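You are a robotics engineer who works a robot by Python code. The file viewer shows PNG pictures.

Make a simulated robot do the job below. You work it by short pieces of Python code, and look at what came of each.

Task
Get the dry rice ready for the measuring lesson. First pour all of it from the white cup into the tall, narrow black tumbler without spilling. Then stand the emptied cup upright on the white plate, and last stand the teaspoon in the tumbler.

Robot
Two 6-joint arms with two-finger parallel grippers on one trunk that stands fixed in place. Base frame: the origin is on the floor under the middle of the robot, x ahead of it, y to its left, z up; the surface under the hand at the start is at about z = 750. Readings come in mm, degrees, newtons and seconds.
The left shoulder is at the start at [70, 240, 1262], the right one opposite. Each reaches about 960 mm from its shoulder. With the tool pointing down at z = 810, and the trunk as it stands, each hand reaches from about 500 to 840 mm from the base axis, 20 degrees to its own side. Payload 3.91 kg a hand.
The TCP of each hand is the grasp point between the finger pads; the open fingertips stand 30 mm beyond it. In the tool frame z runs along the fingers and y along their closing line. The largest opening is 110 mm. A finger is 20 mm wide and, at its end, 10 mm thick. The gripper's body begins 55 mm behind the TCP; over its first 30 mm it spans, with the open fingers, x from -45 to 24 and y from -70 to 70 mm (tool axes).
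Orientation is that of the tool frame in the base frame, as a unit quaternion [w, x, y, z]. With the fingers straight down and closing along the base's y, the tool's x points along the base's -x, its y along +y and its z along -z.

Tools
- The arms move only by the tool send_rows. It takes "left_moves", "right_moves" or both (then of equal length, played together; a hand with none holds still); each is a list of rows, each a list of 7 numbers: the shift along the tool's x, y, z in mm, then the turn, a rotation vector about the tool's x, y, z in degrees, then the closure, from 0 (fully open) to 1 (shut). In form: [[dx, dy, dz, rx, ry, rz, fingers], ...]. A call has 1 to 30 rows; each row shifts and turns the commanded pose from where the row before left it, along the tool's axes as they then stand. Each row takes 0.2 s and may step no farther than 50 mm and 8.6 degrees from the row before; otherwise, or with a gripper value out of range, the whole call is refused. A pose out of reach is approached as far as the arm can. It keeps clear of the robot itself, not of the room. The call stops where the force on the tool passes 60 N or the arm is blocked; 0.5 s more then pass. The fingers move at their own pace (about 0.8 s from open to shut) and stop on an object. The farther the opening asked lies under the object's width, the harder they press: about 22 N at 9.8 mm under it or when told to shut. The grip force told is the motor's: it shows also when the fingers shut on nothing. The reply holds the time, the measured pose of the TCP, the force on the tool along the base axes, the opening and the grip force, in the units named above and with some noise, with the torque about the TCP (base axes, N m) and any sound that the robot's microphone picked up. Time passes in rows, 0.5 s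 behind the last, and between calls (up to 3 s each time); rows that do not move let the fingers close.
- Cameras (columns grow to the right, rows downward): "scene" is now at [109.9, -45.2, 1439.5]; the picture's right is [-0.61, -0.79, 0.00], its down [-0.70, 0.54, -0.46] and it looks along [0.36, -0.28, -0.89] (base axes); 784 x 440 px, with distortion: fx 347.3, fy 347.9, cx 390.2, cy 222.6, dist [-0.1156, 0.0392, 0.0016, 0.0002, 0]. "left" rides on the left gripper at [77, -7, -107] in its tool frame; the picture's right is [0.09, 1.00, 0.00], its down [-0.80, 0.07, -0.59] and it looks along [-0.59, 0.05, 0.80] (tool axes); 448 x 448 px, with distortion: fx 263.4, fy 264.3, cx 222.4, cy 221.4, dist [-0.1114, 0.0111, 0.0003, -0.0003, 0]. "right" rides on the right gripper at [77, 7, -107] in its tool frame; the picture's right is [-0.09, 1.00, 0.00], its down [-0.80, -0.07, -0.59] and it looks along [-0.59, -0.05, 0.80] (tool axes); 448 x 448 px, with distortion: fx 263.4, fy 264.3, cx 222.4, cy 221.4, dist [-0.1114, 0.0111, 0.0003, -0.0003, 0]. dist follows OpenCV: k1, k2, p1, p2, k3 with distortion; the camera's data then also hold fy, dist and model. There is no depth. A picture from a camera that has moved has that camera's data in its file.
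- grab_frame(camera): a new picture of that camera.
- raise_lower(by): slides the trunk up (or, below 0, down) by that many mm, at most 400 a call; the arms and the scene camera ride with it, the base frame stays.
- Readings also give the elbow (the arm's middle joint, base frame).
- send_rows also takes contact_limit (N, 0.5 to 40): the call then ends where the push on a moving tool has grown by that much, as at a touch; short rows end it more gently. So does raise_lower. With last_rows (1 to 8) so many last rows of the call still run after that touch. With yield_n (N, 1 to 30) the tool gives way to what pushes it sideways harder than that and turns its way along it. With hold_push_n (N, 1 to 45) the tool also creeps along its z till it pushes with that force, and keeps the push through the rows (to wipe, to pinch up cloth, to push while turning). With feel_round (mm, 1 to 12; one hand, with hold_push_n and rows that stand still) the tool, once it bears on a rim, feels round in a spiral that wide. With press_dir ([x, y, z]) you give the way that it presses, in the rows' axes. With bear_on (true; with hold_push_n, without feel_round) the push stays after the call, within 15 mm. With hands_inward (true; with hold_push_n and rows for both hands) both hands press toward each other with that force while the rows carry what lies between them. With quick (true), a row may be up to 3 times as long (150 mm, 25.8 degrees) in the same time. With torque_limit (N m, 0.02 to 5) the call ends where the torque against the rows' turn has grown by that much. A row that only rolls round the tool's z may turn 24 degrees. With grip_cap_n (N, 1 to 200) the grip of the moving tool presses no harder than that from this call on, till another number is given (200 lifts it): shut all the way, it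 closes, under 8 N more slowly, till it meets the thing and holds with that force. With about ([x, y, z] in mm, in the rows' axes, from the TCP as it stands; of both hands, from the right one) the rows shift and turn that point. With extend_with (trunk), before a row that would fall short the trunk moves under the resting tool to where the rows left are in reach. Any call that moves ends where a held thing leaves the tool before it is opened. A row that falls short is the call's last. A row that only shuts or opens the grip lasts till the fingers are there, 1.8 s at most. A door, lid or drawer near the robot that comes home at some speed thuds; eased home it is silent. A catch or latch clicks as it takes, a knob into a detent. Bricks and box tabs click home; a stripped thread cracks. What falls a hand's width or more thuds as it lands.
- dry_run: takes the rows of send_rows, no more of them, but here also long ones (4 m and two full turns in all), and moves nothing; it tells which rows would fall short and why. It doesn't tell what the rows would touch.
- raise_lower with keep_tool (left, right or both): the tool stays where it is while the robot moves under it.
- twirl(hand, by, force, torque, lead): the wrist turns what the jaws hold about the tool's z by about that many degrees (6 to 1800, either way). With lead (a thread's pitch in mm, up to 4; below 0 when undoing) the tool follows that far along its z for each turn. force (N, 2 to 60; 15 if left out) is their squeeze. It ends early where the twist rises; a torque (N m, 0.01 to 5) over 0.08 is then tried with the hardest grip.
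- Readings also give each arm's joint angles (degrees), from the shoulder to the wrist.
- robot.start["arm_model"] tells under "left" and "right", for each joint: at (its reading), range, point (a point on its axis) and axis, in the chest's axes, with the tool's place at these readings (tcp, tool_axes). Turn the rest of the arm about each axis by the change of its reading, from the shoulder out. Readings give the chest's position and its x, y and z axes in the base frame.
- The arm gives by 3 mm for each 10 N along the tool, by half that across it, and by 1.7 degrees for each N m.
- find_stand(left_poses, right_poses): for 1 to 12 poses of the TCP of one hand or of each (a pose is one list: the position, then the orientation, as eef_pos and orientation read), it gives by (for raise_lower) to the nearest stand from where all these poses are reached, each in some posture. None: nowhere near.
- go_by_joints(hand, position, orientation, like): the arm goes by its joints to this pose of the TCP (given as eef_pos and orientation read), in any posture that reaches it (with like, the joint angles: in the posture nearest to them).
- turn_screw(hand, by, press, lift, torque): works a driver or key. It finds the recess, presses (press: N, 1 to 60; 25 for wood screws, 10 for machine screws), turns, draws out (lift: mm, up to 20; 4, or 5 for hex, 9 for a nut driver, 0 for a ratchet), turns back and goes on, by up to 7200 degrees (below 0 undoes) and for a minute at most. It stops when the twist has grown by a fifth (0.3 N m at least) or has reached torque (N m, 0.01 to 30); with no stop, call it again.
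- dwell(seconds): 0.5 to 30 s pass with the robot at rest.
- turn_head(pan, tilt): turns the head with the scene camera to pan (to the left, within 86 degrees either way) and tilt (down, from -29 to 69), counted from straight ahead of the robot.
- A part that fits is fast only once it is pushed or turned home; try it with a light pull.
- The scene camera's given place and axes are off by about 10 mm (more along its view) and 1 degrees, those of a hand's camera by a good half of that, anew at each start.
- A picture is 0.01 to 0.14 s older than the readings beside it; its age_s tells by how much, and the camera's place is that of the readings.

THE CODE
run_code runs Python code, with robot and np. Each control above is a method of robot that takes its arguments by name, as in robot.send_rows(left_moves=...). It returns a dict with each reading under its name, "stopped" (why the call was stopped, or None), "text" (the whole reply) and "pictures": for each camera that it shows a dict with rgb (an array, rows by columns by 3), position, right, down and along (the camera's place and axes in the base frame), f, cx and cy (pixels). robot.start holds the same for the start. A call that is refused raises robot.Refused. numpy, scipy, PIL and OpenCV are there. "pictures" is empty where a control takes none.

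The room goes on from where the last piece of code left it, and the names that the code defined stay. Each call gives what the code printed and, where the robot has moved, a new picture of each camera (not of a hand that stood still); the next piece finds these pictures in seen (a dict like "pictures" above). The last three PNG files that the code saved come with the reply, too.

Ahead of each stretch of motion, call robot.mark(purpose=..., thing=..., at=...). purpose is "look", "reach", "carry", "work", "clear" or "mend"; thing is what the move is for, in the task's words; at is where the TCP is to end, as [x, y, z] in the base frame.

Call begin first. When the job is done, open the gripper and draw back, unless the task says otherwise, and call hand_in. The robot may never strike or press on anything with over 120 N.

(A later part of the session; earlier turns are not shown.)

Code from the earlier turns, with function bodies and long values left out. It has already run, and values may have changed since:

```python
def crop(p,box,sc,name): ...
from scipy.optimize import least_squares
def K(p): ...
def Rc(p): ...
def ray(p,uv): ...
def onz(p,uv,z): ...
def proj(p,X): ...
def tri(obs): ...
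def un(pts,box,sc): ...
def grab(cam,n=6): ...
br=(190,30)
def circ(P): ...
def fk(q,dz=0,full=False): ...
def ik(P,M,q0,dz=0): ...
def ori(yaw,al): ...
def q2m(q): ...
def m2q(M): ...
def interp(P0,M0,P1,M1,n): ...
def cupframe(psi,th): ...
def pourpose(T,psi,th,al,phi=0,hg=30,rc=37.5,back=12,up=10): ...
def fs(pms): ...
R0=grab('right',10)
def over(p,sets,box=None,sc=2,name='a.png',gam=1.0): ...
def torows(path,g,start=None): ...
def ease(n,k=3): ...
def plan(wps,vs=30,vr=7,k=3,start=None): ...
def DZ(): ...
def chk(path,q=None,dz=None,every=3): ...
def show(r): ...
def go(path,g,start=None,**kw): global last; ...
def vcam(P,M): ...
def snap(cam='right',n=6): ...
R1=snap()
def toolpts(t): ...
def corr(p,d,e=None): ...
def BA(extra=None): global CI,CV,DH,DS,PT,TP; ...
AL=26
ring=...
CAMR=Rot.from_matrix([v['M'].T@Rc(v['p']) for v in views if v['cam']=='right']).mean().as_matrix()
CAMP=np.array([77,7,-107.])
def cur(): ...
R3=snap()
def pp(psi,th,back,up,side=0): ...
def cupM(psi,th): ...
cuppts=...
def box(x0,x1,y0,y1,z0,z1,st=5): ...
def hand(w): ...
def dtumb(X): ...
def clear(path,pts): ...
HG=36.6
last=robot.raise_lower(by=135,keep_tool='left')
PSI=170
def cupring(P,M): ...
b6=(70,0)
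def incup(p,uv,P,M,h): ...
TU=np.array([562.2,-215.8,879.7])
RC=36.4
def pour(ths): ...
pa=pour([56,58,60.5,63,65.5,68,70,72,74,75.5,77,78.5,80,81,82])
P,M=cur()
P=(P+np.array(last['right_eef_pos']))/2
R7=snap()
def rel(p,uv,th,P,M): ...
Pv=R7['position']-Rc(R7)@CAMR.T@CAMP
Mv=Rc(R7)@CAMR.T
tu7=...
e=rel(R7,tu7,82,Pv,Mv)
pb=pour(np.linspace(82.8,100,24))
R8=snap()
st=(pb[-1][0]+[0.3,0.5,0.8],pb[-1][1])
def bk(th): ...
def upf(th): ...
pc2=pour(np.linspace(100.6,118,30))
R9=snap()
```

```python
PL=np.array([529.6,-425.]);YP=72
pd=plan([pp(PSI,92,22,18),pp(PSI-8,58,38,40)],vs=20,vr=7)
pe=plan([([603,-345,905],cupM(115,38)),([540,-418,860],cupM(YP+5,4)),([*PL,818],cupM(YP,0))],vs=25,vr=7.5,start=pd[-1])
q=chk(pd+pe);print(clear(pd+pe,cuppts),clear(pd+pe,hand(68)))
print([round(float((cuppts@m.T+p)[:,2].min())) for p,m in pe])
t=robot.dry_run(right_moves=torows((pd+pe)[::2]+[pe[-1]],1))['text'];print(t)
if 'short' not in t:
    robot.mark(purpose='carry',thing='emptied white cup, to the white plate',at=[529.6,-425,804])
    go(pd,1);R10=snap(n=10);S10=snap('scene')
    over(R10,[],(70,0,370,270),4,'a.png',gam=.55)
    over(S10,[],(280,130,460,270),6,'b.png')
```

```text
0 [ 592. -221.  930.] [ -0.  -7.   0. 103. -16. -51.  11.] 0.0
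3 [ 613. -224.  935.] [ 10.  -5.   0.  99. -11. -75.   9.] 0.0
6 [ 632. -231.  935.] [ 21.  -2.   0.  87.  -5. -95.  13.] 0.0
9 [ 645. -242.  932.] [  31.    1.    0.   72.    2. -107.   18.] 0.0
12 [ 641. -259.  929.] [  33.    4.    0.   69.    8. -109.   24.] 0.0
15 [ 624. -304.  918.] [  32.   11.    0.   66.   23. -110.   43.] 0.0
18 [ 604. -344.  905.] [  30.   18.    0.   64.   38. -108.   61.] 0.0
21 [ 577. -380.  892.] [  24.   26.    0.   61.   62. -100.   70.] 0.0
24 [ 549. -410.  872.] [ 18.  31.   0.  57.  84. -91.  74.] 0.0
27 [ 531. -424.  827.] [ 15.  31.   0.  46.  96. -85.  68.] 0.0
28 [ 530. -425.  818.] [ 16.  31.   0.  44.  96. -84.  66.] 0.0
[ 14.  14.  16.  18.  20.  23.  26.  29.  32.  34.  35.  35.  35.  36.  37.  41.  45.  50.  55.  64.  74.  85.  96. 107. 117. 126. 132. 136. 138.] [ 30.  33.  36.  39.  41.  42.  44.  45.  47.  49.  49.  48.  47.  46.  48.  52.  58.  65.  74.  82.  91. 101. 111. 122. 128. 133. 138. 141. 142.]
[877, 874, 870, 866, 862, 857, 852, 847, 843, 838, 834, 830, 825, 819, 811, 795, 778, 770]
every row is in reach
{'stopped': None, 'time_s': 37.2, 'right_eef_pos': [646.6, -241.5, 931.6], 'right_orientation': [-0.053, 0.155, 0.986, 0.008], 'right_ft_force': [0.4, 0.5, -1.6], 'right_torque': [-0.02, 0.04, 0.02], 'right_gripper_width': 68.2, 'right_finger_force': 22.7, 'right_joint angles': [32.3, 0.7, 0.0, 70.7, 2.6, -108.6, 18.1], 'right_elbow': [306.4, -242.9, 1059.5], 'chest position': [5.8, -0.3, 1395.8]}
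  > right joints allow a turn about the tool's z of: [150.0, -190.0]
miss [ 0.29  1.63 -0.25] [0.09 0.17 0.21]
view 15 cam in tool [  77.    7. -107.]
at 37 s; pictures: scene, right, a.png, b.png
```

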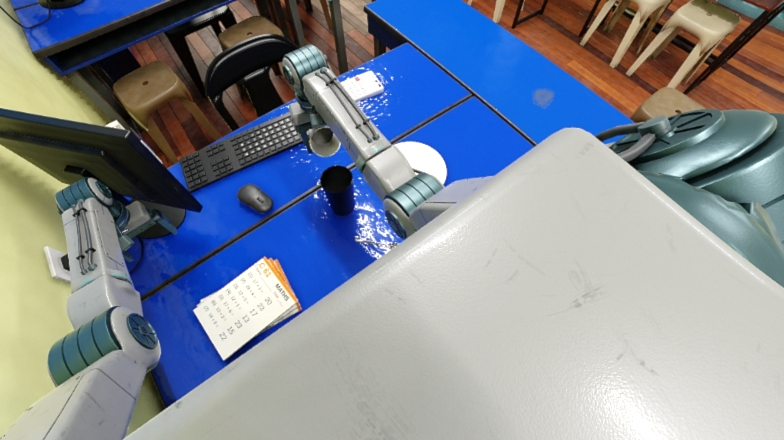

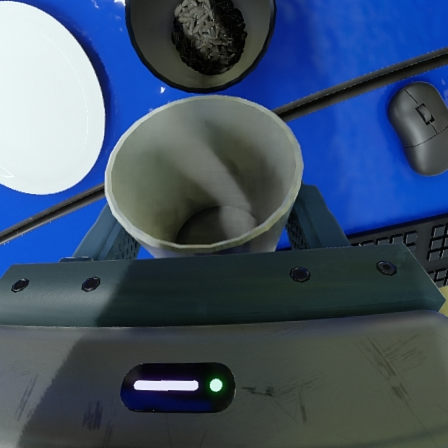

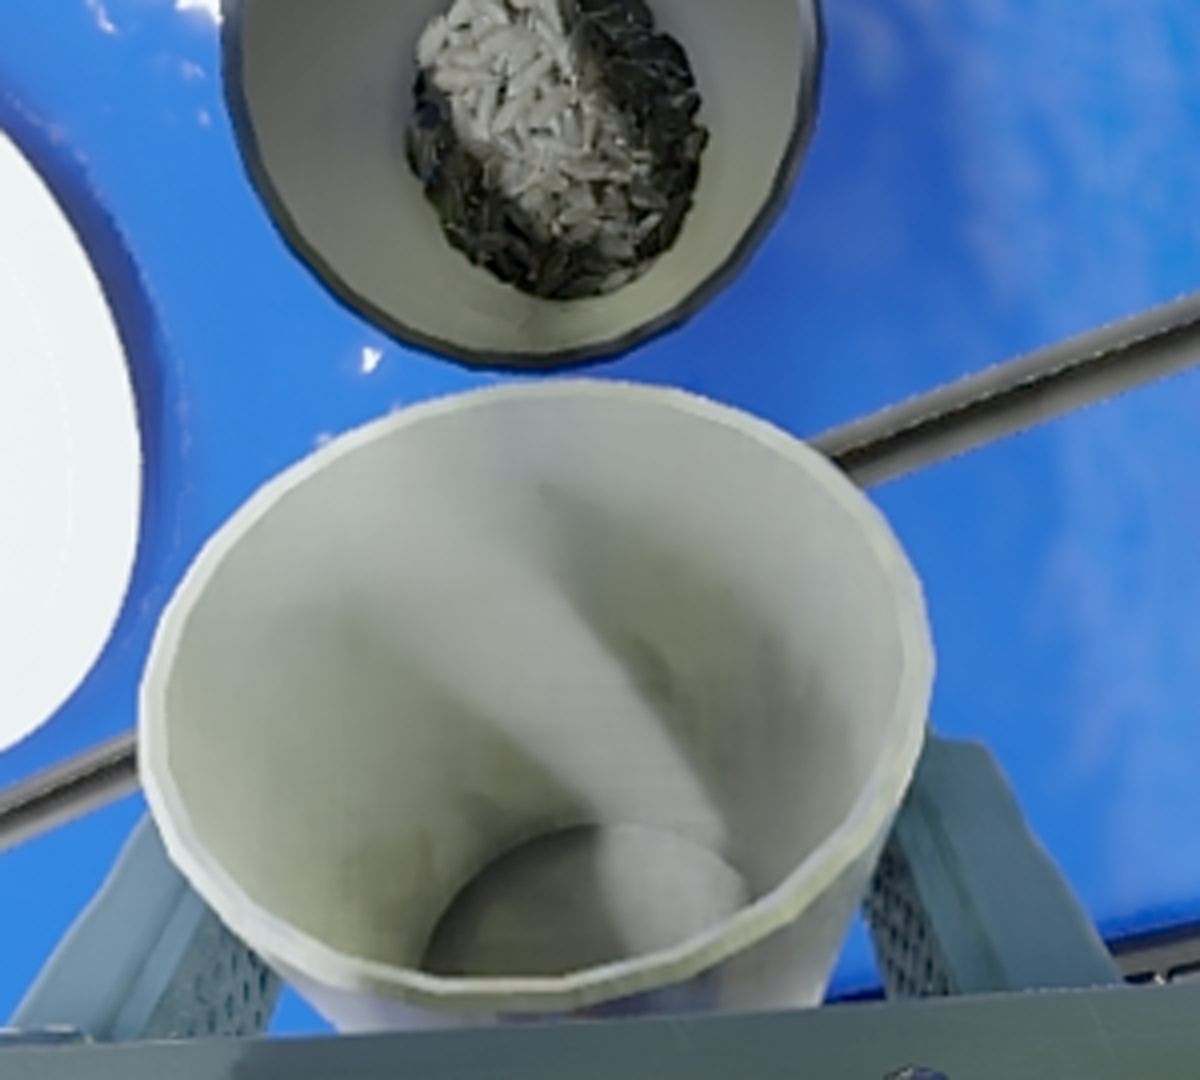

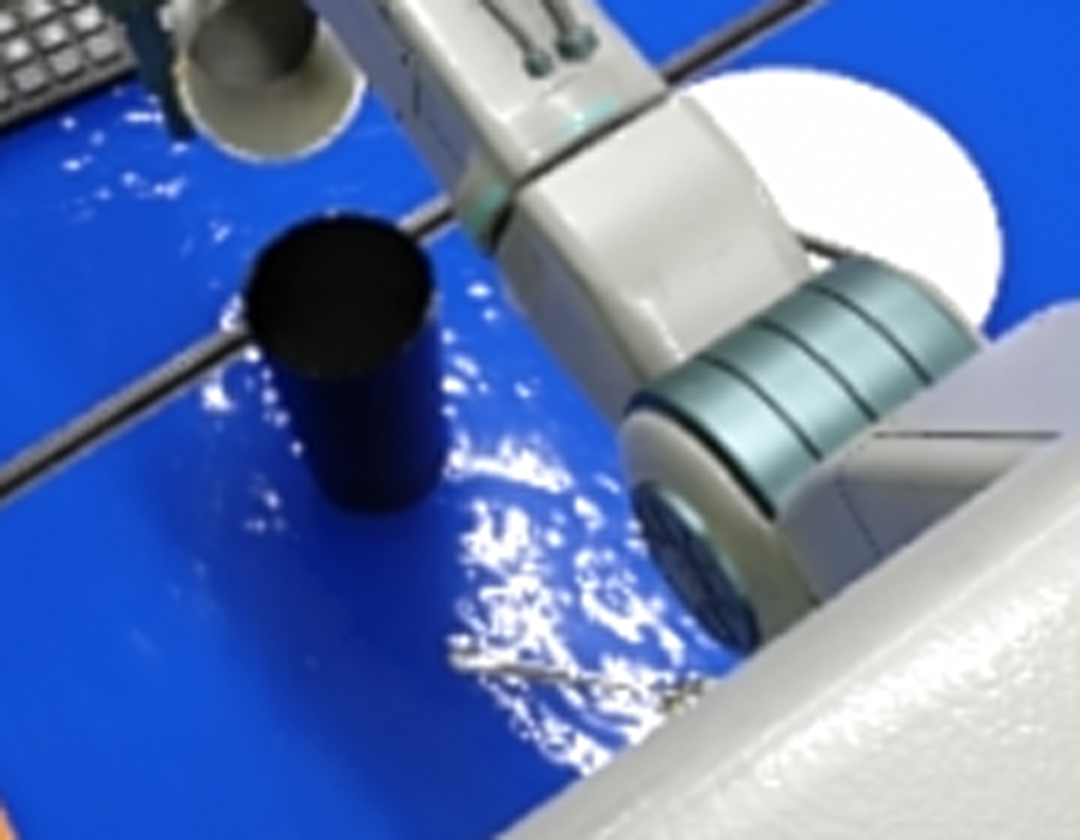

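```python
ri=un([(440,15),(416,50),(406,150),(440,225),(500,283),(570,300),(640,272),(690,210),(708,135),(690,60),(650,15)],b6,4)
for z in (770,780,790,800): print(z,circ(onz(corr(R10,DH),ri,z)),'wall',np.interp(z,[748.7,879.7],[31.1,39.4])-2.7)
r=go(pe,1,start=pd[-1])
if not r['stopped']:
    P,M=pe[-1]
    pf=[(P-[0,0,2.5*i],M) for i in range(1,10)]
    go(pf,1,start=pe[-1],contact_limit=2.5)
print(cur()[0])
```

```text
770 [ 556.89 -215.     33.53] wall 29.749541984732826
780 [ 558.29 -214.94   32.3 ] wall 30.383129770992365
790 [ 559.7  -214.89   31.07] wall 31.016717557251905
800 [ 561.1  -214.83   29.84] wall 31.65030534351145
{'stopped': None, 'time_s': 41.9, 'right_eef_pos': [531.2, -422.7, 816.4], 'right_orientation': [-0.313, 0.686, 0.5, 0.426], 'right_ft_force': [-0.2, 0.9, 0.1], 'right_torque': [0.01, 0.01, -0.02], 'right_gripper_width': 68.2, 'right_finger_force': 21.4, 'right_joint angles': [15.2, 30.6, 0.0, 45.4, 96.3, -84.4, 66.8], 'right_elbow': [181.3, -448.5, 1061.0], 'chest position': [5.6, -2.6, 1395.1]}
  > right joints allow a turn about the tool's z of: [100.0, -230.0]
miss [ 1.    1.47 -0.22] [0.04 0.25 0.31]
{'stopped': "stopped in row 8 (right hand): the force on the tool changed by as much as was asked; the commanded pose now lies on the row's line, as far along as the tool got", 'time_s': 43.9, 'right_eef_pos': [530.9, -422.1, 803.9], 'right_orientation': [-0.314, 0.685, 0.5, 0.426], 'right_ft_force': [0.1, 0.0, 0.4], 'right_torque': [0.0, -0.04, -0.01], 'right_gripper_width': 68.2, 'right_finger_force': 22.1, 'right_joint angles': [16.8, 29.7, 0.0, 41.4, 95.4, -84.6, 64.1], 'right_elbow': [190.4, -443.0, 1062.5], 'chest position': [5.7, -2.8, 1395.0]}
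  > right joints allow a turn about the tool's z of: [100.0, -230.0]
  > stopped in row 8 (right hand): the force on the tool changed by as much as was asked; the commanded pose now lies on the row's line, as far along as the tool got
miss [2.32 3.9  8.76] [0.01 0.14 0.31]
[ 531.92 -421.1   804.26]
at 44 s; pictures: scene, right
```

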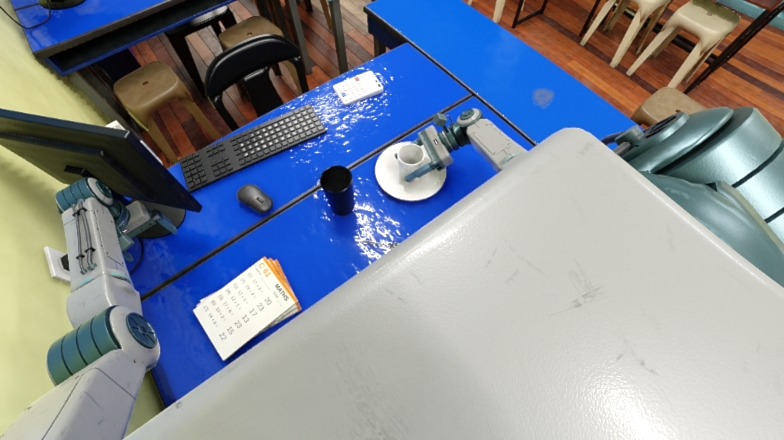

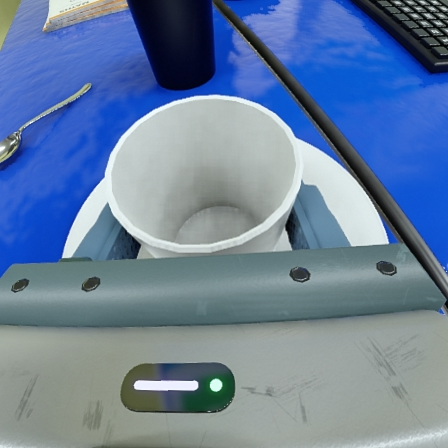

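```python
R11=snap()
over(R11,[],(0,70,110,180),8,'a.png')
over(R3,[],(260,70,380,130),9,'b.png')
over(R1,[],(210,90,300,135),12,'c.png')
```

```text
view 17 cam in tool [  77.    7. -107.]
at 44 s; pictures: a.png, b.png, c.png
```

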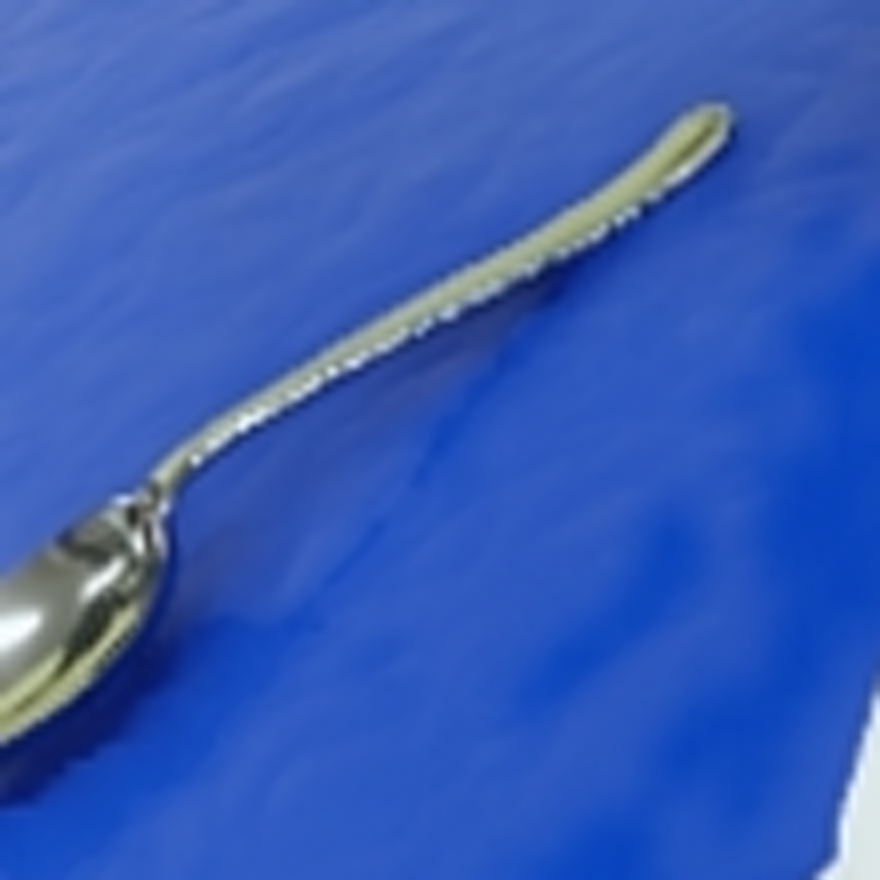

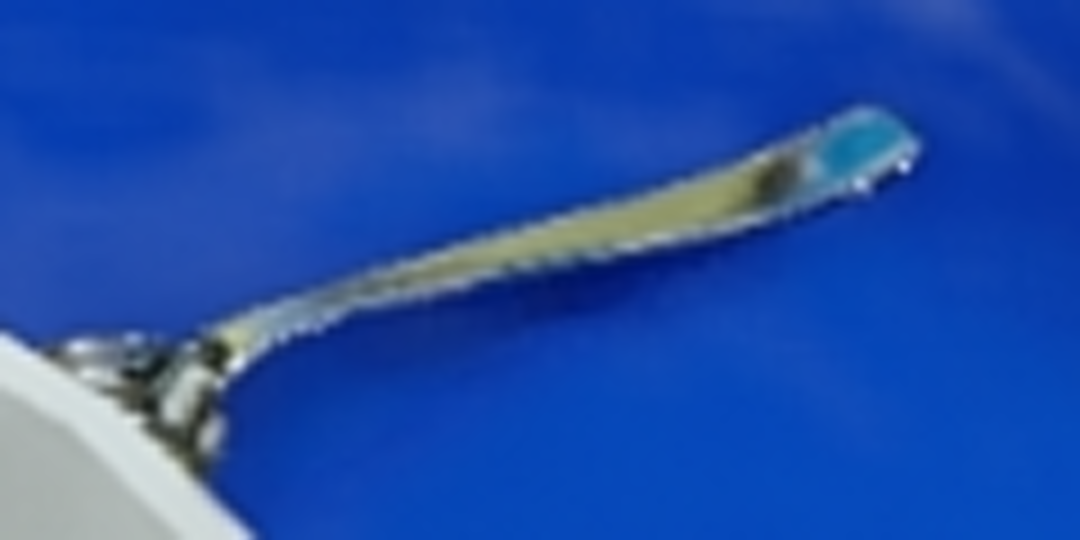

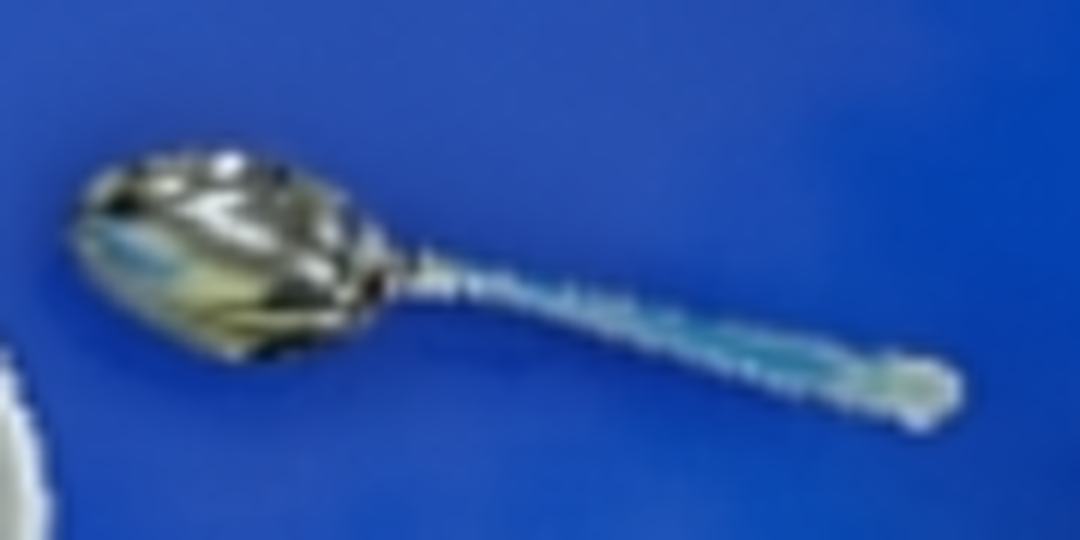

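```python
SPO=[(R11,un([(160,487),(200,450),(260,410),(340,360),(430,310),(520,262),(600,217),(660,172),(700,132),(722,108)],(0,70),8)),
 (R3,un([(215,355),(260,325),(330,298),(420,272),(520,248),(620,225),(720,203),(800,175),(860,147),(903,122)],(260,70),9)),
 (R1,un([(400,275),(470,282),(560,305),(650,330),(740,355),(830,375),(900,388),(962,395)],(210,90),12)),
 (R0,un([(728,270),(750,305),(775,350),(800,392),(826,440)],br,5))]
def prof(x):
    c=np.array([430,-206.4,0.]);u=np.array([np.cos(np.radians(x[0])),np.sin(np.radians(x[0])),0]);n=np.array([-u[1],u[0],0]);c=c+n*x[1];out=[]
    for p,uv in SPO:
        p=corr(p,DH);d=ray(p,uv);o=p['position'];t=((c-o)@n)/(d@n);X=o+d*t[:,None];out.append(np.c_[(X-c)@u,X[:,2],np.abs(d@n)/t*260])
    return c,u,out
def f(x):
    return np.concatenate([(o[:,1]-np.polyval(x[2:],o[:,0]/40))*o[:,2] for o in prof(x)[2]])
o=least_squares(f,[38,0,0,0,0,0,752]);c,SU,out=prof(o.x);print(o.x,c,np.abs(o.fun).max())
for k in out: print(k[:,:2].round(1).tolist())
print([(t,round(np.polyval(o.x[2:],t/40),1)) for t in range(-50,41,10)])
SC=c;SY=o.x[0]
gp=SC+SU*17;print(gp)
MS=ori(SY,90)
P,M=cur();CUPC=P.copy()
def dcup(path,ws):
    out=[]
    for (p,m),w in zip(path,ws):
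        X=hand(w)@m.T+p;r=np.maximum(np.linalg.norm(X[:,:2]-CUPC[:2],axis=1)-36,0);z=np.maximum(X[:,2]-841,0);out.append(round(float(np.hypot(r,z).min())))
    return out
Hh=cupframe(YP,0)[:,0]
pg=plan([(P-22*Hh+[0,0,25],M),(P-32*Hh+[0,0,82],M)],vs=22,k=2)
ph=plan([([455,-380,915],ori(60,50)),([432,-250,890],ori(44,80)),([gp[0],gp[1],825],MS)],vs=28,vr=7.5,start=pg[-1],k=2)
gh=np.interp(np.arange(len(ph)),[2,len(ph)-5],[0,.7])
chk(pg+ph);print(dcup(pg+ph,np.r_[[110]*len(pg),110*(1-gh)]));print([round(dtumb(hand(110*(1-g))@m.T+p)) for (p,m),g in zip(ph,gh)],dtumb(hand(33)@MS.T+[gp[0],gp[1],779]))
print(robot.dry_run(right_moves=torows(pg+ph+[(np.array([gp[0],gp[1],778]),MS)],0))['text'])
```

```text
[ 38.35   1.16  -0.12   3.42   3.24  -8.22 754.25] [ 429.28 -205.49    0.  ] 0.6368566514637128
[[-52.1, 762.2], [-45.5, 762.3], [-36.7, 761.2], [-24.8, 759.3], [-11.4, 756.6], [2.5, 753.7], [15.5, 751.4], [26.6, 750.9], [34.8, 751.7], [39.5, 752.4]]
[[-54.2, 762.5], [-49.3, 763.6], [-41.2, 763.1], [-30.1, 761.3], [-17.1, 758.7], [-3.2, 755.9], [11.6, 752.8], [23.5, 751.7], [32.4, 751.9], [38.5, 752.7]]
[[-55.0, 760.3], [-45.1, 761.6], [-30.5, 759.0], [-15.1, 755.7], [0.7, 752.5], [16.2, 750.9], [28.1, 750.5], [37.8, 751.7]]
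[[-55.0, 761.6], [-37.0, 761.3], [-11.9, 756.0], [11.6, 754.3], [40.9, 748.3]]
[(-50, np.float64(762.6)), (-40, np.float64(762.2)), (-30, np.float64(760.8)), (-20, np.float64(758.7)), (-10, np.float64(756.5)), (0, np.float64(754.3)), (10, np.float64(752.4)), (20, np.float64(751.4)), (30, np.float64(751.3)), (40, np.float64(752.6))]
[ 442.62 -194.95    0.  ]
0 [ 530. -428.  811.] [ 17.  30.   0.  41.  96. -85.  64.] 0.0
3 [ 523. -449.  857.] [ 13.  35.   0.  51. 100. -86.  71.] 0.0
6 [ 511. -443.  893.] [  6.  39.   0.  66. 102. -81.  81.] 0.0
9 [ 458. -386.  915.] [-10.  43.   0.  98.  80. -65. 115.] 0.0
12 [ 438. -309.  907.] [ -8.  26.   0. 111.  43. -84. 139.] 0.0
15 [ 433. -236.  882.] [  -4.    3.    0.  111.    8. -101.  140.] 0.0
18 [ 443. -195.  825.] [ -1.  -7.   0.  99.  -7. -97. 141.] 0.0
[16, 19, 19, 19, 23, 30, 29, 36, 42, 45, 45, 58, 81, 107, 126, 132, 133, 133, 134]
[164, 158, 153, 139, 123, 106, 90, 78, 73, 66, 56, 31, 21] 15.857393230319559
every row is in reach
at 44 s; pictures: scene
```

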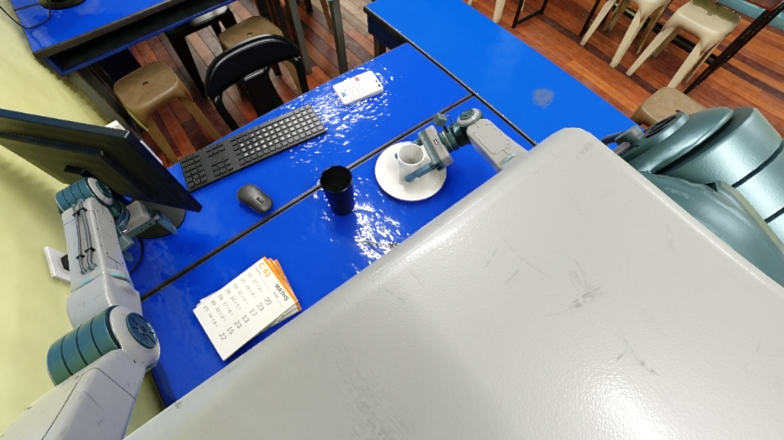

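```python
gp=SC+SU*10
ph=plan([([455,-380,912],ori(60,50)),([428,-255,885],ori(44,80)),([gp[0],gp[1],812],MS)],vs=26,vr=7,start=pg[-1],k=2)
gh=np.interp(np.arange(len(ph)),[3,len(ph)-4],[0,.72])
robot.mark(purpose='clear',thing='white cup',at=[float(v) for v in pg[-1][0]])
last=robot.send_rows(right_moves=[[0,0,0,0,0,0,0]]);show(last)
if last['right_gripper_width']>105:
    r=go(pg,0,start=(P,M))
    if not r['stopped']:
        R12=snap()
        robot.mark(purpose='reach',thing='teaspoon',at=[float(gp[0]),float(gp[1]),780])
        go(ph,gh,start=pg[-1])
        R13=snap();S13=snap('scene')
        line=np.array([SC+SU*t+[0,0,np.polyval(o.x[2:],t/40)] for t in range(-50,41,10)])
        over(corr(R13,DH),[line],(120,80,320,280),5,'a.png')
```

```text
{'stopped': None, 'time_s': 45.1, 'right_eef_pos': [530.6, -424.1, 803.5], 'right_orientation': [-0.317, 0.684, 0.5, 0.428], 'right_ft_force': [-0.4, 0.3, -0.2], 'right_mean force': [0.22, 0.15, -0.05], 'right_torque': [-0.04, 0.0, -0.02], 'right_gripper_width': 110.2, 'right_finger_force': 0.1, 'right_joint angles': [17.1, 29.8, 0.0, 40.7, 95.7, -84.9, 63.7], 'right_elbow': [192.0, -444.7, 1063.2], 'chest position': [5.7, -2.5, 1395.1]}
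  > right joints allow a turn about the tool's z of: [100.0, -230.0]
{'stopped': None, 'time_s': 46.8, 'right_eef_pos': [519.9, -453.1, 886.0], 'right_orientation': [-0.316, 0.684, 0.499, 0.428], 'right_ft_force': [0.2, 0.0, -0.2], 'right_torque': [-0.03, 0.02, -0.01], 'right_gripper_width': 110.2, 'right_finger_force': 0.0, 'right_joint angles': [9.8, 37.6, 0.0, 58.6, 103.1, -84.9, 75.8], 'right_elbow': [145.8, -487.7, 1080.5], 'chest position': [5.2, -2.7, 1395.1]}
  > right joints allow a turn about the tool's z of: [90.0, -240.0]
miss [-1.26 -2.71 -1.42] [ 0.28  0.1  -0.05]
view 18 cam in tool [  77.    7. -107.]
{'stopped': None, 'time_s': 50.2, 'right_eef_pos': [434.7, -199.2, 811.4], 'right_orientation': [0.0, 0.945, 0.328, 0.001], 'right_ft_force': [0.2, -0.6, -0.4], 'right_torque': [0.02, -0.03, 0.01], 'right_gripper_width': 30.8, 'right_finger_force': 0.1, 'right_joint angles': [-2.7, -6.1, 0.0, 98.3, -6.2, -95.2, 140.8], 'right_elbow': [72.4, -195.1, 989.7], 'chest position': [5.0, -0.1, 1395.9]}
  > right joints allow a turn about the tool's z of: [30.0, -310.0]
miss [-3.5  -0.66  0.07] [-0.11 -0.19 -0.13]
view 19 cam in tool [  77.    7. -107.]
at 50 s; pictures: scene, right, a.png
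```

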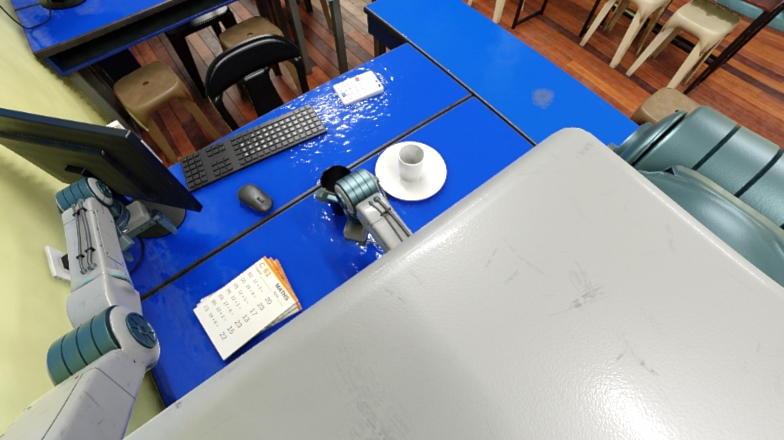

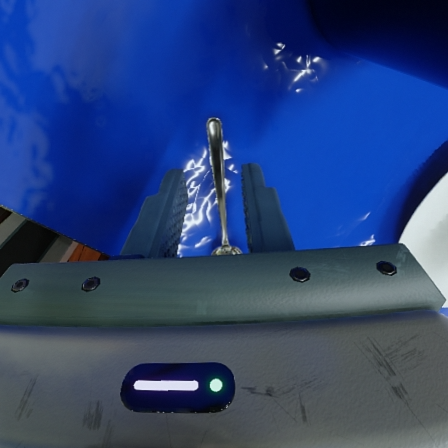

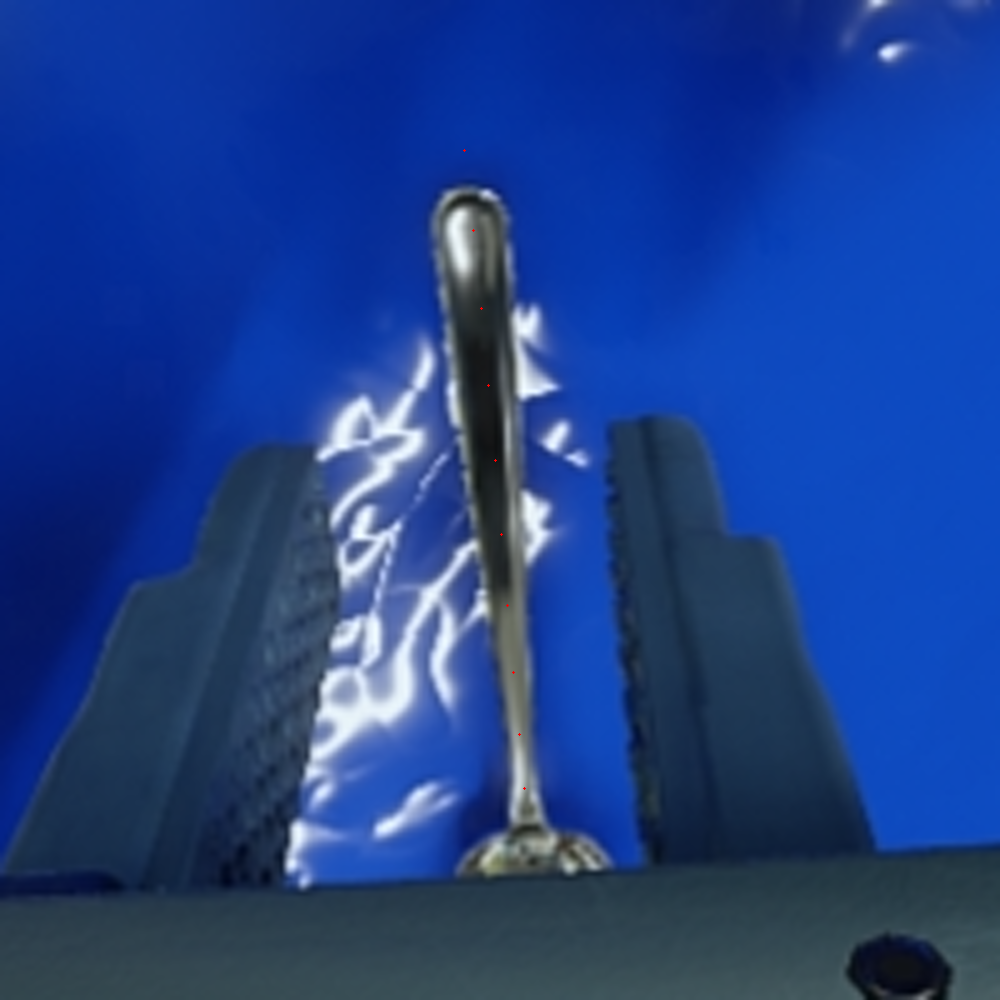

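```python
P,M=cur();c13=corr(R13,DH)
E=M.T@(onz(c13,un([(468,185)],(120,80),5),752.5)[0]-P)
Mi=(onz(c13,un([(450,385),(520,385)],(120,80),5),752.5)-P)@M
print(E,Mi)
dx=E[0]-27;dy=Mi[:,1].mean();print(dx,dy,P)
base=(P+np.array(last['right_eef_pos']))/2
tgt=base+M@np.array([dx,dy,0]);tgt[2]=786
pi_=plan([(tgt,MS)],vs=10,k=2,start=(base,M))
r=go(pi_,.72,start=(base,M))
if not r['stopped']:
    go([(tgt-[0,0,1.2*i],MS) for i in range(1,11)],.72,start=pi_[-1],contact_limit=2.0)
R14=snap();print(cur()[0])
over(R14,[],(120,80,320,280),5,'a.png')
```

```text
[28.92  1.42 59.61] [[ 3.48 -3.51 59.56]
 [ 2.72  5.66 59.59]]
1.9229733777617426 1.0729808573216797 [ 433.63 -199.94  812.07]
{'stopped': None, 'time_s': 52.3, 'right_eef_pos': [438.2, -200.6, 785.5], 'right_orientation': [0.0, 0.944, 0.329, 0.001], 'right_ft_force': [-0.2, 0.7, 0.0], 'right_torque': [0.03, 0.0, -0.02], 'right_gripper_width': 30.8, 'right_finger_force': 0.0, 'right_joint angles': [-2.1, -5.6, 0.0, 93.6, -5.6, -91.2, 141.3], 'right_elbow': [73.4, -200.5, 988.5], 'chest position': [5.2, -0.1, 1395.9]}
  > right joints allow a turn about the tool's z of: [30.0, -310.0]
miss [ 3.09 -2.71 -0.98] [-0.12 -0.24  0.02]
{'stopped': "stopped in row 7 (right hand): the force on the tool changed by as much as was asked; the commanded pose now lies on the row's line, as far along as the tool got", 'time_s': 54.2, 'right_eef_pos': [440.0, -200.3, 780.1], 'right_orientation': [0.0, 0.944, 0.329, 0.001], 'right_ft_force': [-0.7, -0.7, -0.5], 'right_torque': [-0.01, 0.02, 0.0], 'right_gripper_width': 30.8, 'right_finger_force': 0.3, 'right_joint angles': [-2.1, -5.4, 0.0, 92.7, -5.4, -90.4, 141.4], 'right_elbow': [73.4, -202.5, 986.4], 'chest position': [5.4, 0.0, 1395.9]}
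  > right joints allow a turn about the tool's z of: [30.0, -310.0]
  > stopped in row 7 (right hand): the force on the tool changed by as much as was asked; the commanded pose now lies on the row's line, as far along as the tool got
miss [ 2.64 -2.11  4.7 ] [ 0.05 -0.15  0.05]
view 21 cam in tool [  77.    7. -107.]
[ 438.98 -201.34  778.7 ]
at 54 s; pictures: scene, right, a.png
```

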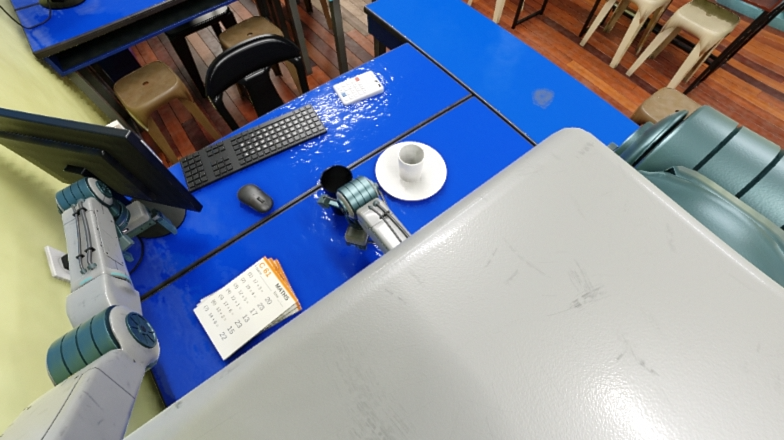

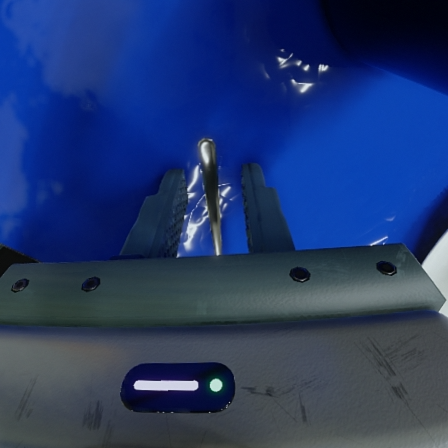

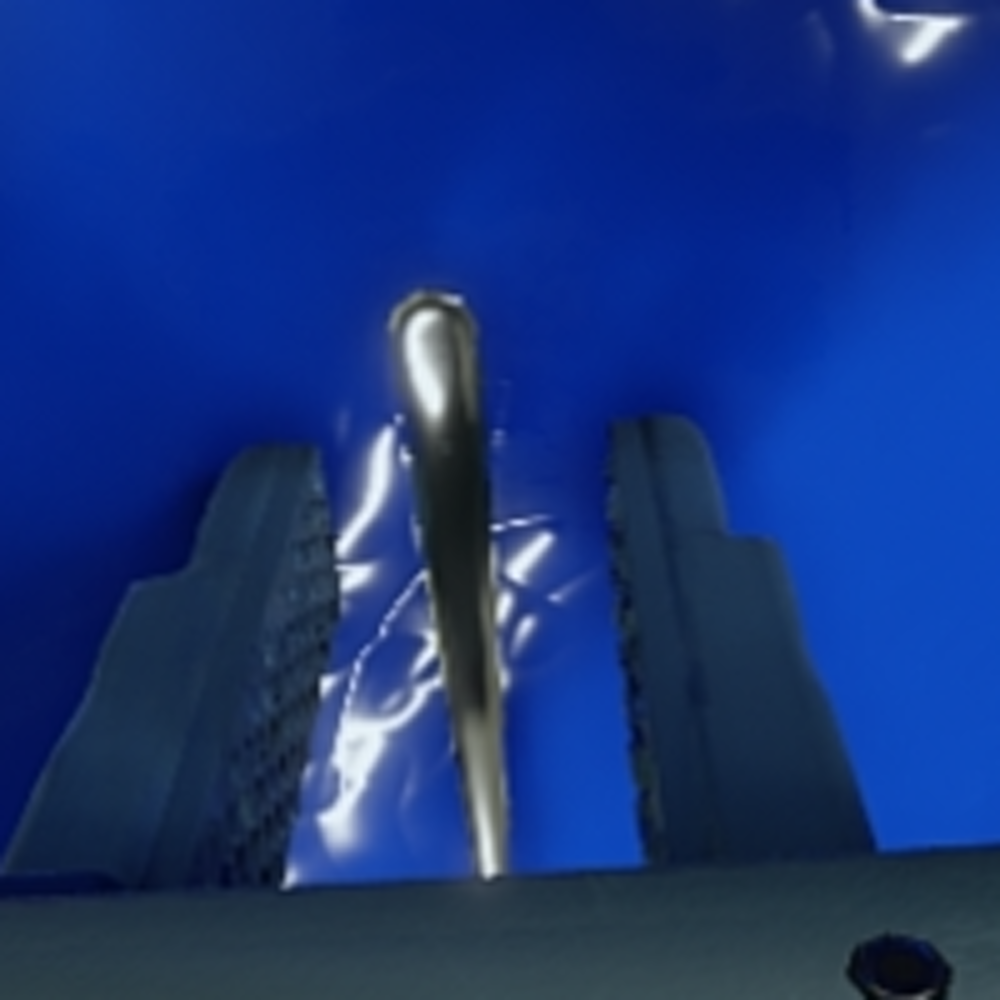

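```python
last=robot.send_rows(right_moves=[[0,0,0,0,0,0,1]]);show(last)
R15=snap();over(R15,[],(120,80,320,280),5,'a.png')
P,M=cur()
sp=np.array([[x,y*w,z] for x,z,w in [(24,27,4),(10,28,5),(0,27,4),(-20,23,3),(-40,19,2.5),(-62,16.5,2),(-72,19,8),(-82,19,13),(-94,18,15),(-94,29,0),(-106,17,12),(-106,25,0),(-116,16,0)] for y in(-1,0,1)],float)
TIP=np.array([-116,0,17.])
def spose(tip,yaw,al):
    m=ori(yaw,al);return np.array(tip,float)-m@TIP,m
YS=30;AF=8
hs=cupframe(YS,0)[:,0]
pj=plan([(P+[0,0,35],M),([440,-212,900],ori(38,72)),([490,-225,1005],ori(34,32)),spose(TU-4*hs+[0,0,24],YS,AF)],vs=22,vr=6,start=(P,M))
pk=plan([spose(TU-4*hs+[0,0,-78],YS,AF)],vs=14,start=pj[-1])
chk(pj+pk);print(clear(pj+pk,sp),clear(pj+pk,hand(9)))
print(len(pj),robot.dry_run(right_moves=torows(pj+pk[-1:],1))['text'])
```

```text
{'stopped': None, 'time_s': 54.9, 'right_eef_pos': [438.8, -199.7, 780.8], 'right_orientation': [0.0, 0.945, 0.328, 0.0], 'right_ft_force': [0.6, -1.2, 0.1], 'right_mean force': [0.48, 0.41, 0.37], 'right_torque': [0.02, -0.04, 0.0], 'right_gripper_width': 8.4, 'right_finger_force': 21.8, 'right_joint angles': [-2.0, -5.5, 0.0, 92.6, -5.5, -90.4, 141.4], 'right_elbow': [79.3, -199.1, 986.3], 'chest position': [5.2, -0.1, 1395.9]}
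  > right joints allow a turn about the tool's z of: [30.0, -310.0]
view 22 cam in tool [  77.    7. -107.]
0 [ 439. -200.  785.] [ -2.  -5.   0.  93.  -5. -91. 141.] 0.0
3 [ 439. -203.  842.] [ -3.  -4.   0. 104.  -1. -96. 141.] 0.0
6 [ 440. -212.  904.] [ -7.   2.   0. 115.  14. -93. 145.] 0.0
9 [ 454. -220.  958.] [-10.  11.   0. 122.  29. -79. 152.] 0.0
12 [ 482. -225.  999.] [-11.  18.   0. 122.  41. -61. 153.] 0.0
15 [ 521. -223. 1016.] [-11.  17.   0. 116.  53. -41. 143.] 0.0
18 [ 558. -218. 1021.] [ -7.  13.   0. 109.  68. -32. 126.] 0.0
21 [ 558. -218.  995.] [ -8.  13.   0. 105.  74. -31. 119.] 0.0
24 [ 558. -218.  957.] [ -8.  11.   0.  99.  83. -30. 107.] 0.0
27 [ 558. -218.  923.] [ -8.  10.   0.  94.  91. -29.  96.] 0.0
28 [ 558. -218.  919.] [ -8.  10.   0.  93.  92. -29.  95.] 0.0
[73. 72. 71. 67. 64. 60. 58. 60. 69. 77. 87. 90. 76. 61. 47. 32. 24. 34. 42. 39. 34. 28. 25. 24. 23. 22. 21. 21. 21.] [ 16.  21.  28.  39.  58.  62.  59.  58.  63.  71.  78.  87.  96. 103. 110. 117. 119. 111. 108. 104.  95.  83.  71.  60.  48.  38.  30.  27.  27.]
19 every row is in reach
at 55 s; pictures: scene, right, a.png
```

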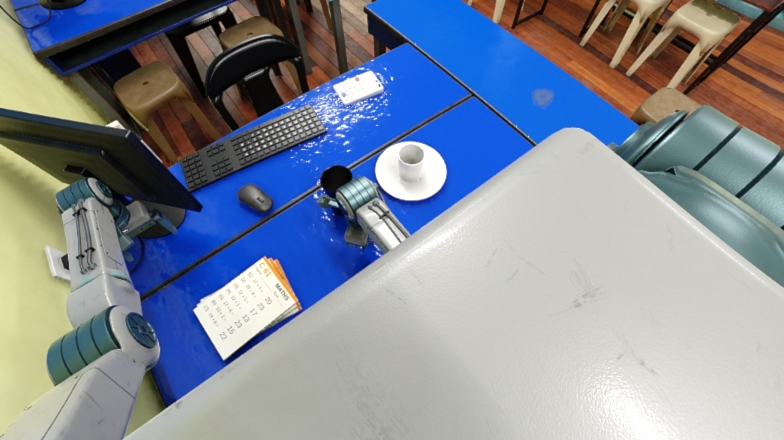

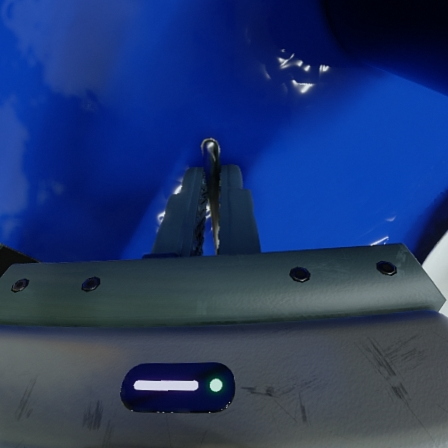

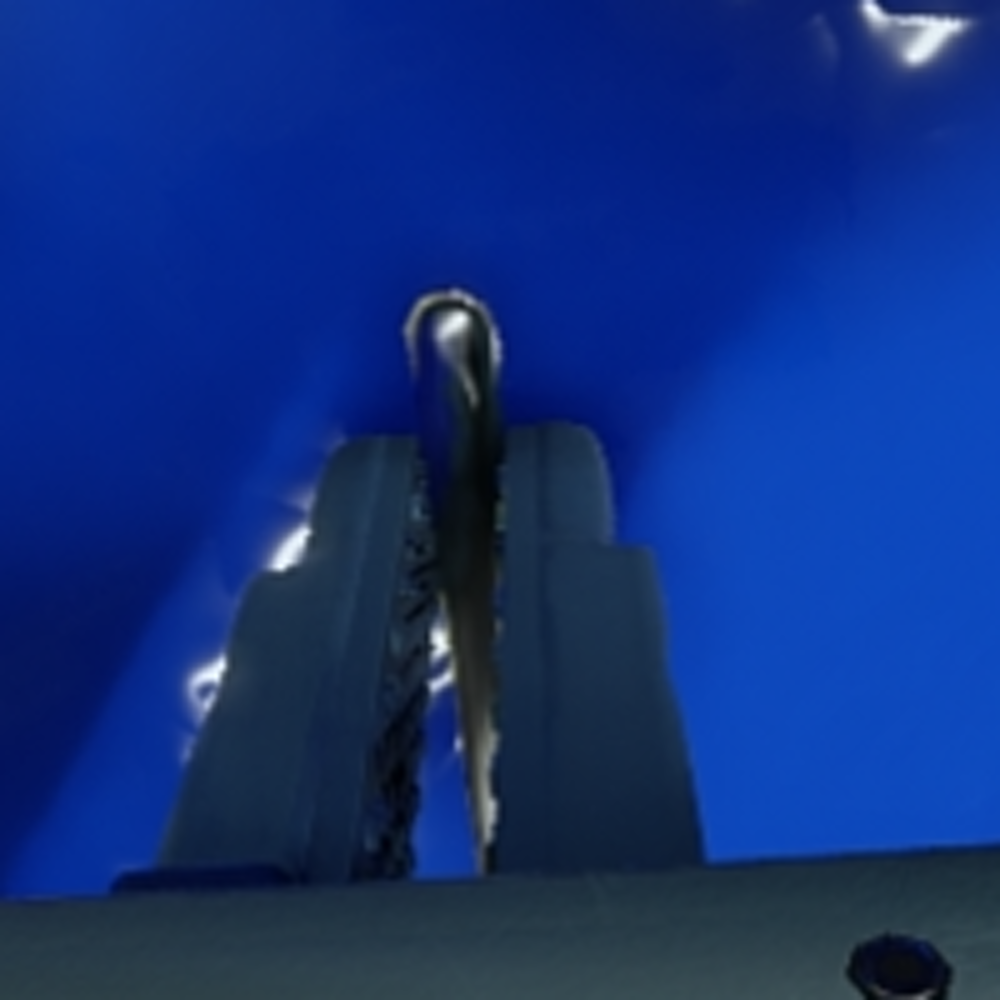

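```python
robot.mark(purpose='carry',thing='teaspoon, into the black tumbler',at=[558,-218,900])
pl=[(P+[0,0,z],M) for z in (3,9,18,30,40)]
go(pl,1,start=(P,M))
R16=snap();over(R16,[],(120,80,320,280),5,'a.png')
```

```text
{'stopped': None, 'time_s': 56.4, 'right_eef_pos': [437.3, -200.5, 820.0], 'right_orientation': [0.0, 0.945, 0.328, 0.001], 'right_ft_force': [-0.4, 0.3, -0.4], 'right_torque': [0.03, -0.03, -0.02], 'right_gripper_width': 8.4, 'right_finger_force': 21.7, 'right_joint angles': [-2.2, -6.2, 0.0, 99.1, -6.1, -96.6, 140.7], 'right_elbow': [74.7, -197.2, 986.4], 'chest position': [5.1, 0.0, 1395.9]}
  > right joints allow a turn about the tool's z of: [30.0, -310.0]
miss [-1.26  0.77  1.95] [ 0.03 -0.03 -0.01]
view 23 cam in tool [  77.    7. -107.]
at 56 s; pictures: scene, right, a.png
```

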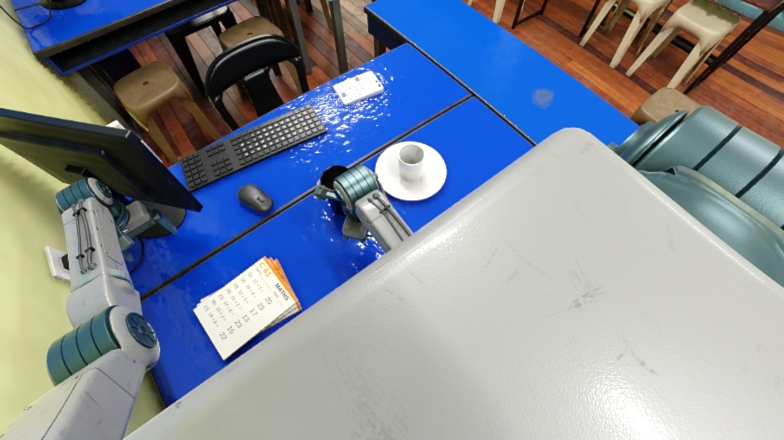

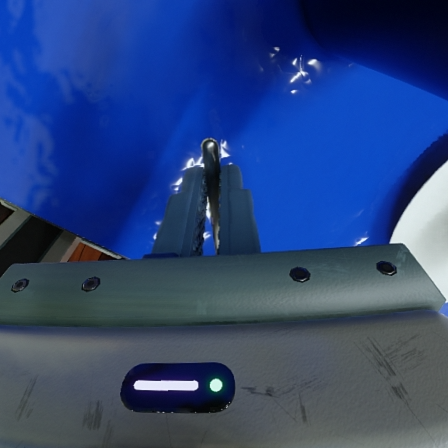

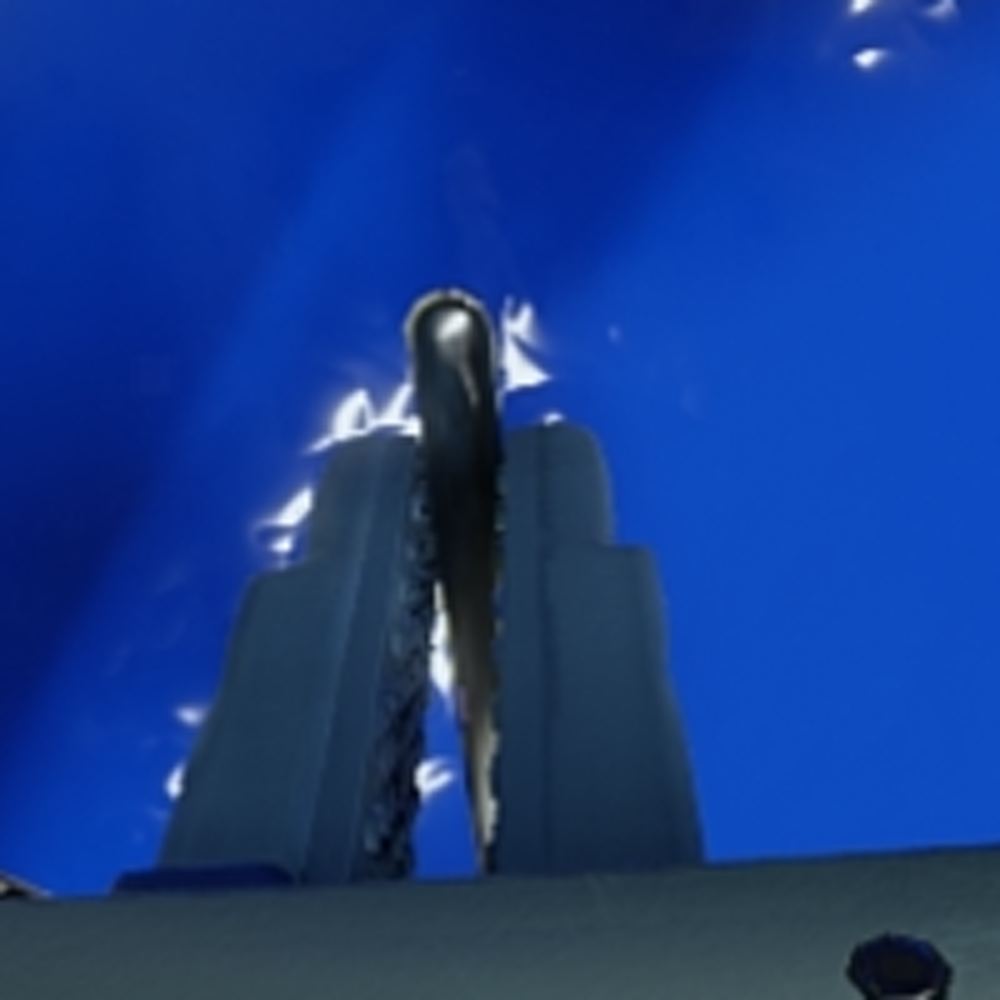

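```python
pj=plan([([440,-210,895],ori(38,74)),([490,-225,1005],ori(34,32)),spose(TU-4*hs+[0,0,24],YS,AF)],vs=21,vr=5.5,start=pl[-1])
print(clear(pj,sp),clear(pj,hand(9)))
go(pj,1,start=pl[-1])
R17=snap();S17=snap('scene');P,M=cur()
over(corr(R17,DH),[sp@M.T+P,ring(np.r_[TU,39.4])],(120,100,320,300),5,'a.png')
over(corr(S17,DS),[sp@M.T+P,ring(np.r_[TU,39.4])],(280,90,400,220),8,'b.png',gam=.7)
```

```text
[70. 68. 65. 61. 58. 59. 65. 73. 82. 89. 86. 72. 58. 44. 31. 24. 34. 42.] [ 28.  36.  55.  61.  60.  57.  60.  67.  75.  82.  90.  98. 105. 112. 118. 119. 111. 108.]
{'stopped': None, 'time_s': 60.6, 'right_eef_pos': [557.6, -220.6, 1023.7], 'right_orientation': [-0.172, 0.731, 0.196, 0.631], 'right_ft_force': [0.5, 0.4, -0.7], 'right_torque': [0.04, -0.01, 0.0], 'right_gripper_width': 8.4, 'right_finger_force': 21.6, 'right_joint angles': [-7.7, 13.9, 0.0, 109.7, 67.6, -32.0, 127.3], 'right_elbow': [36.5, -340.3, 1000.5], 'chest position': [4.0, 0.4, 1395.3]}
  > right joints allow a turn about the tool's z of: [40.0, -300.0]
miss [ 0.58 -2.62  2.85] [0.15 0.3  0.09]
view 24 cam in tool [  77.    7. -107.]
at 61 s; pictures: scene, right, a.png, b.png
```

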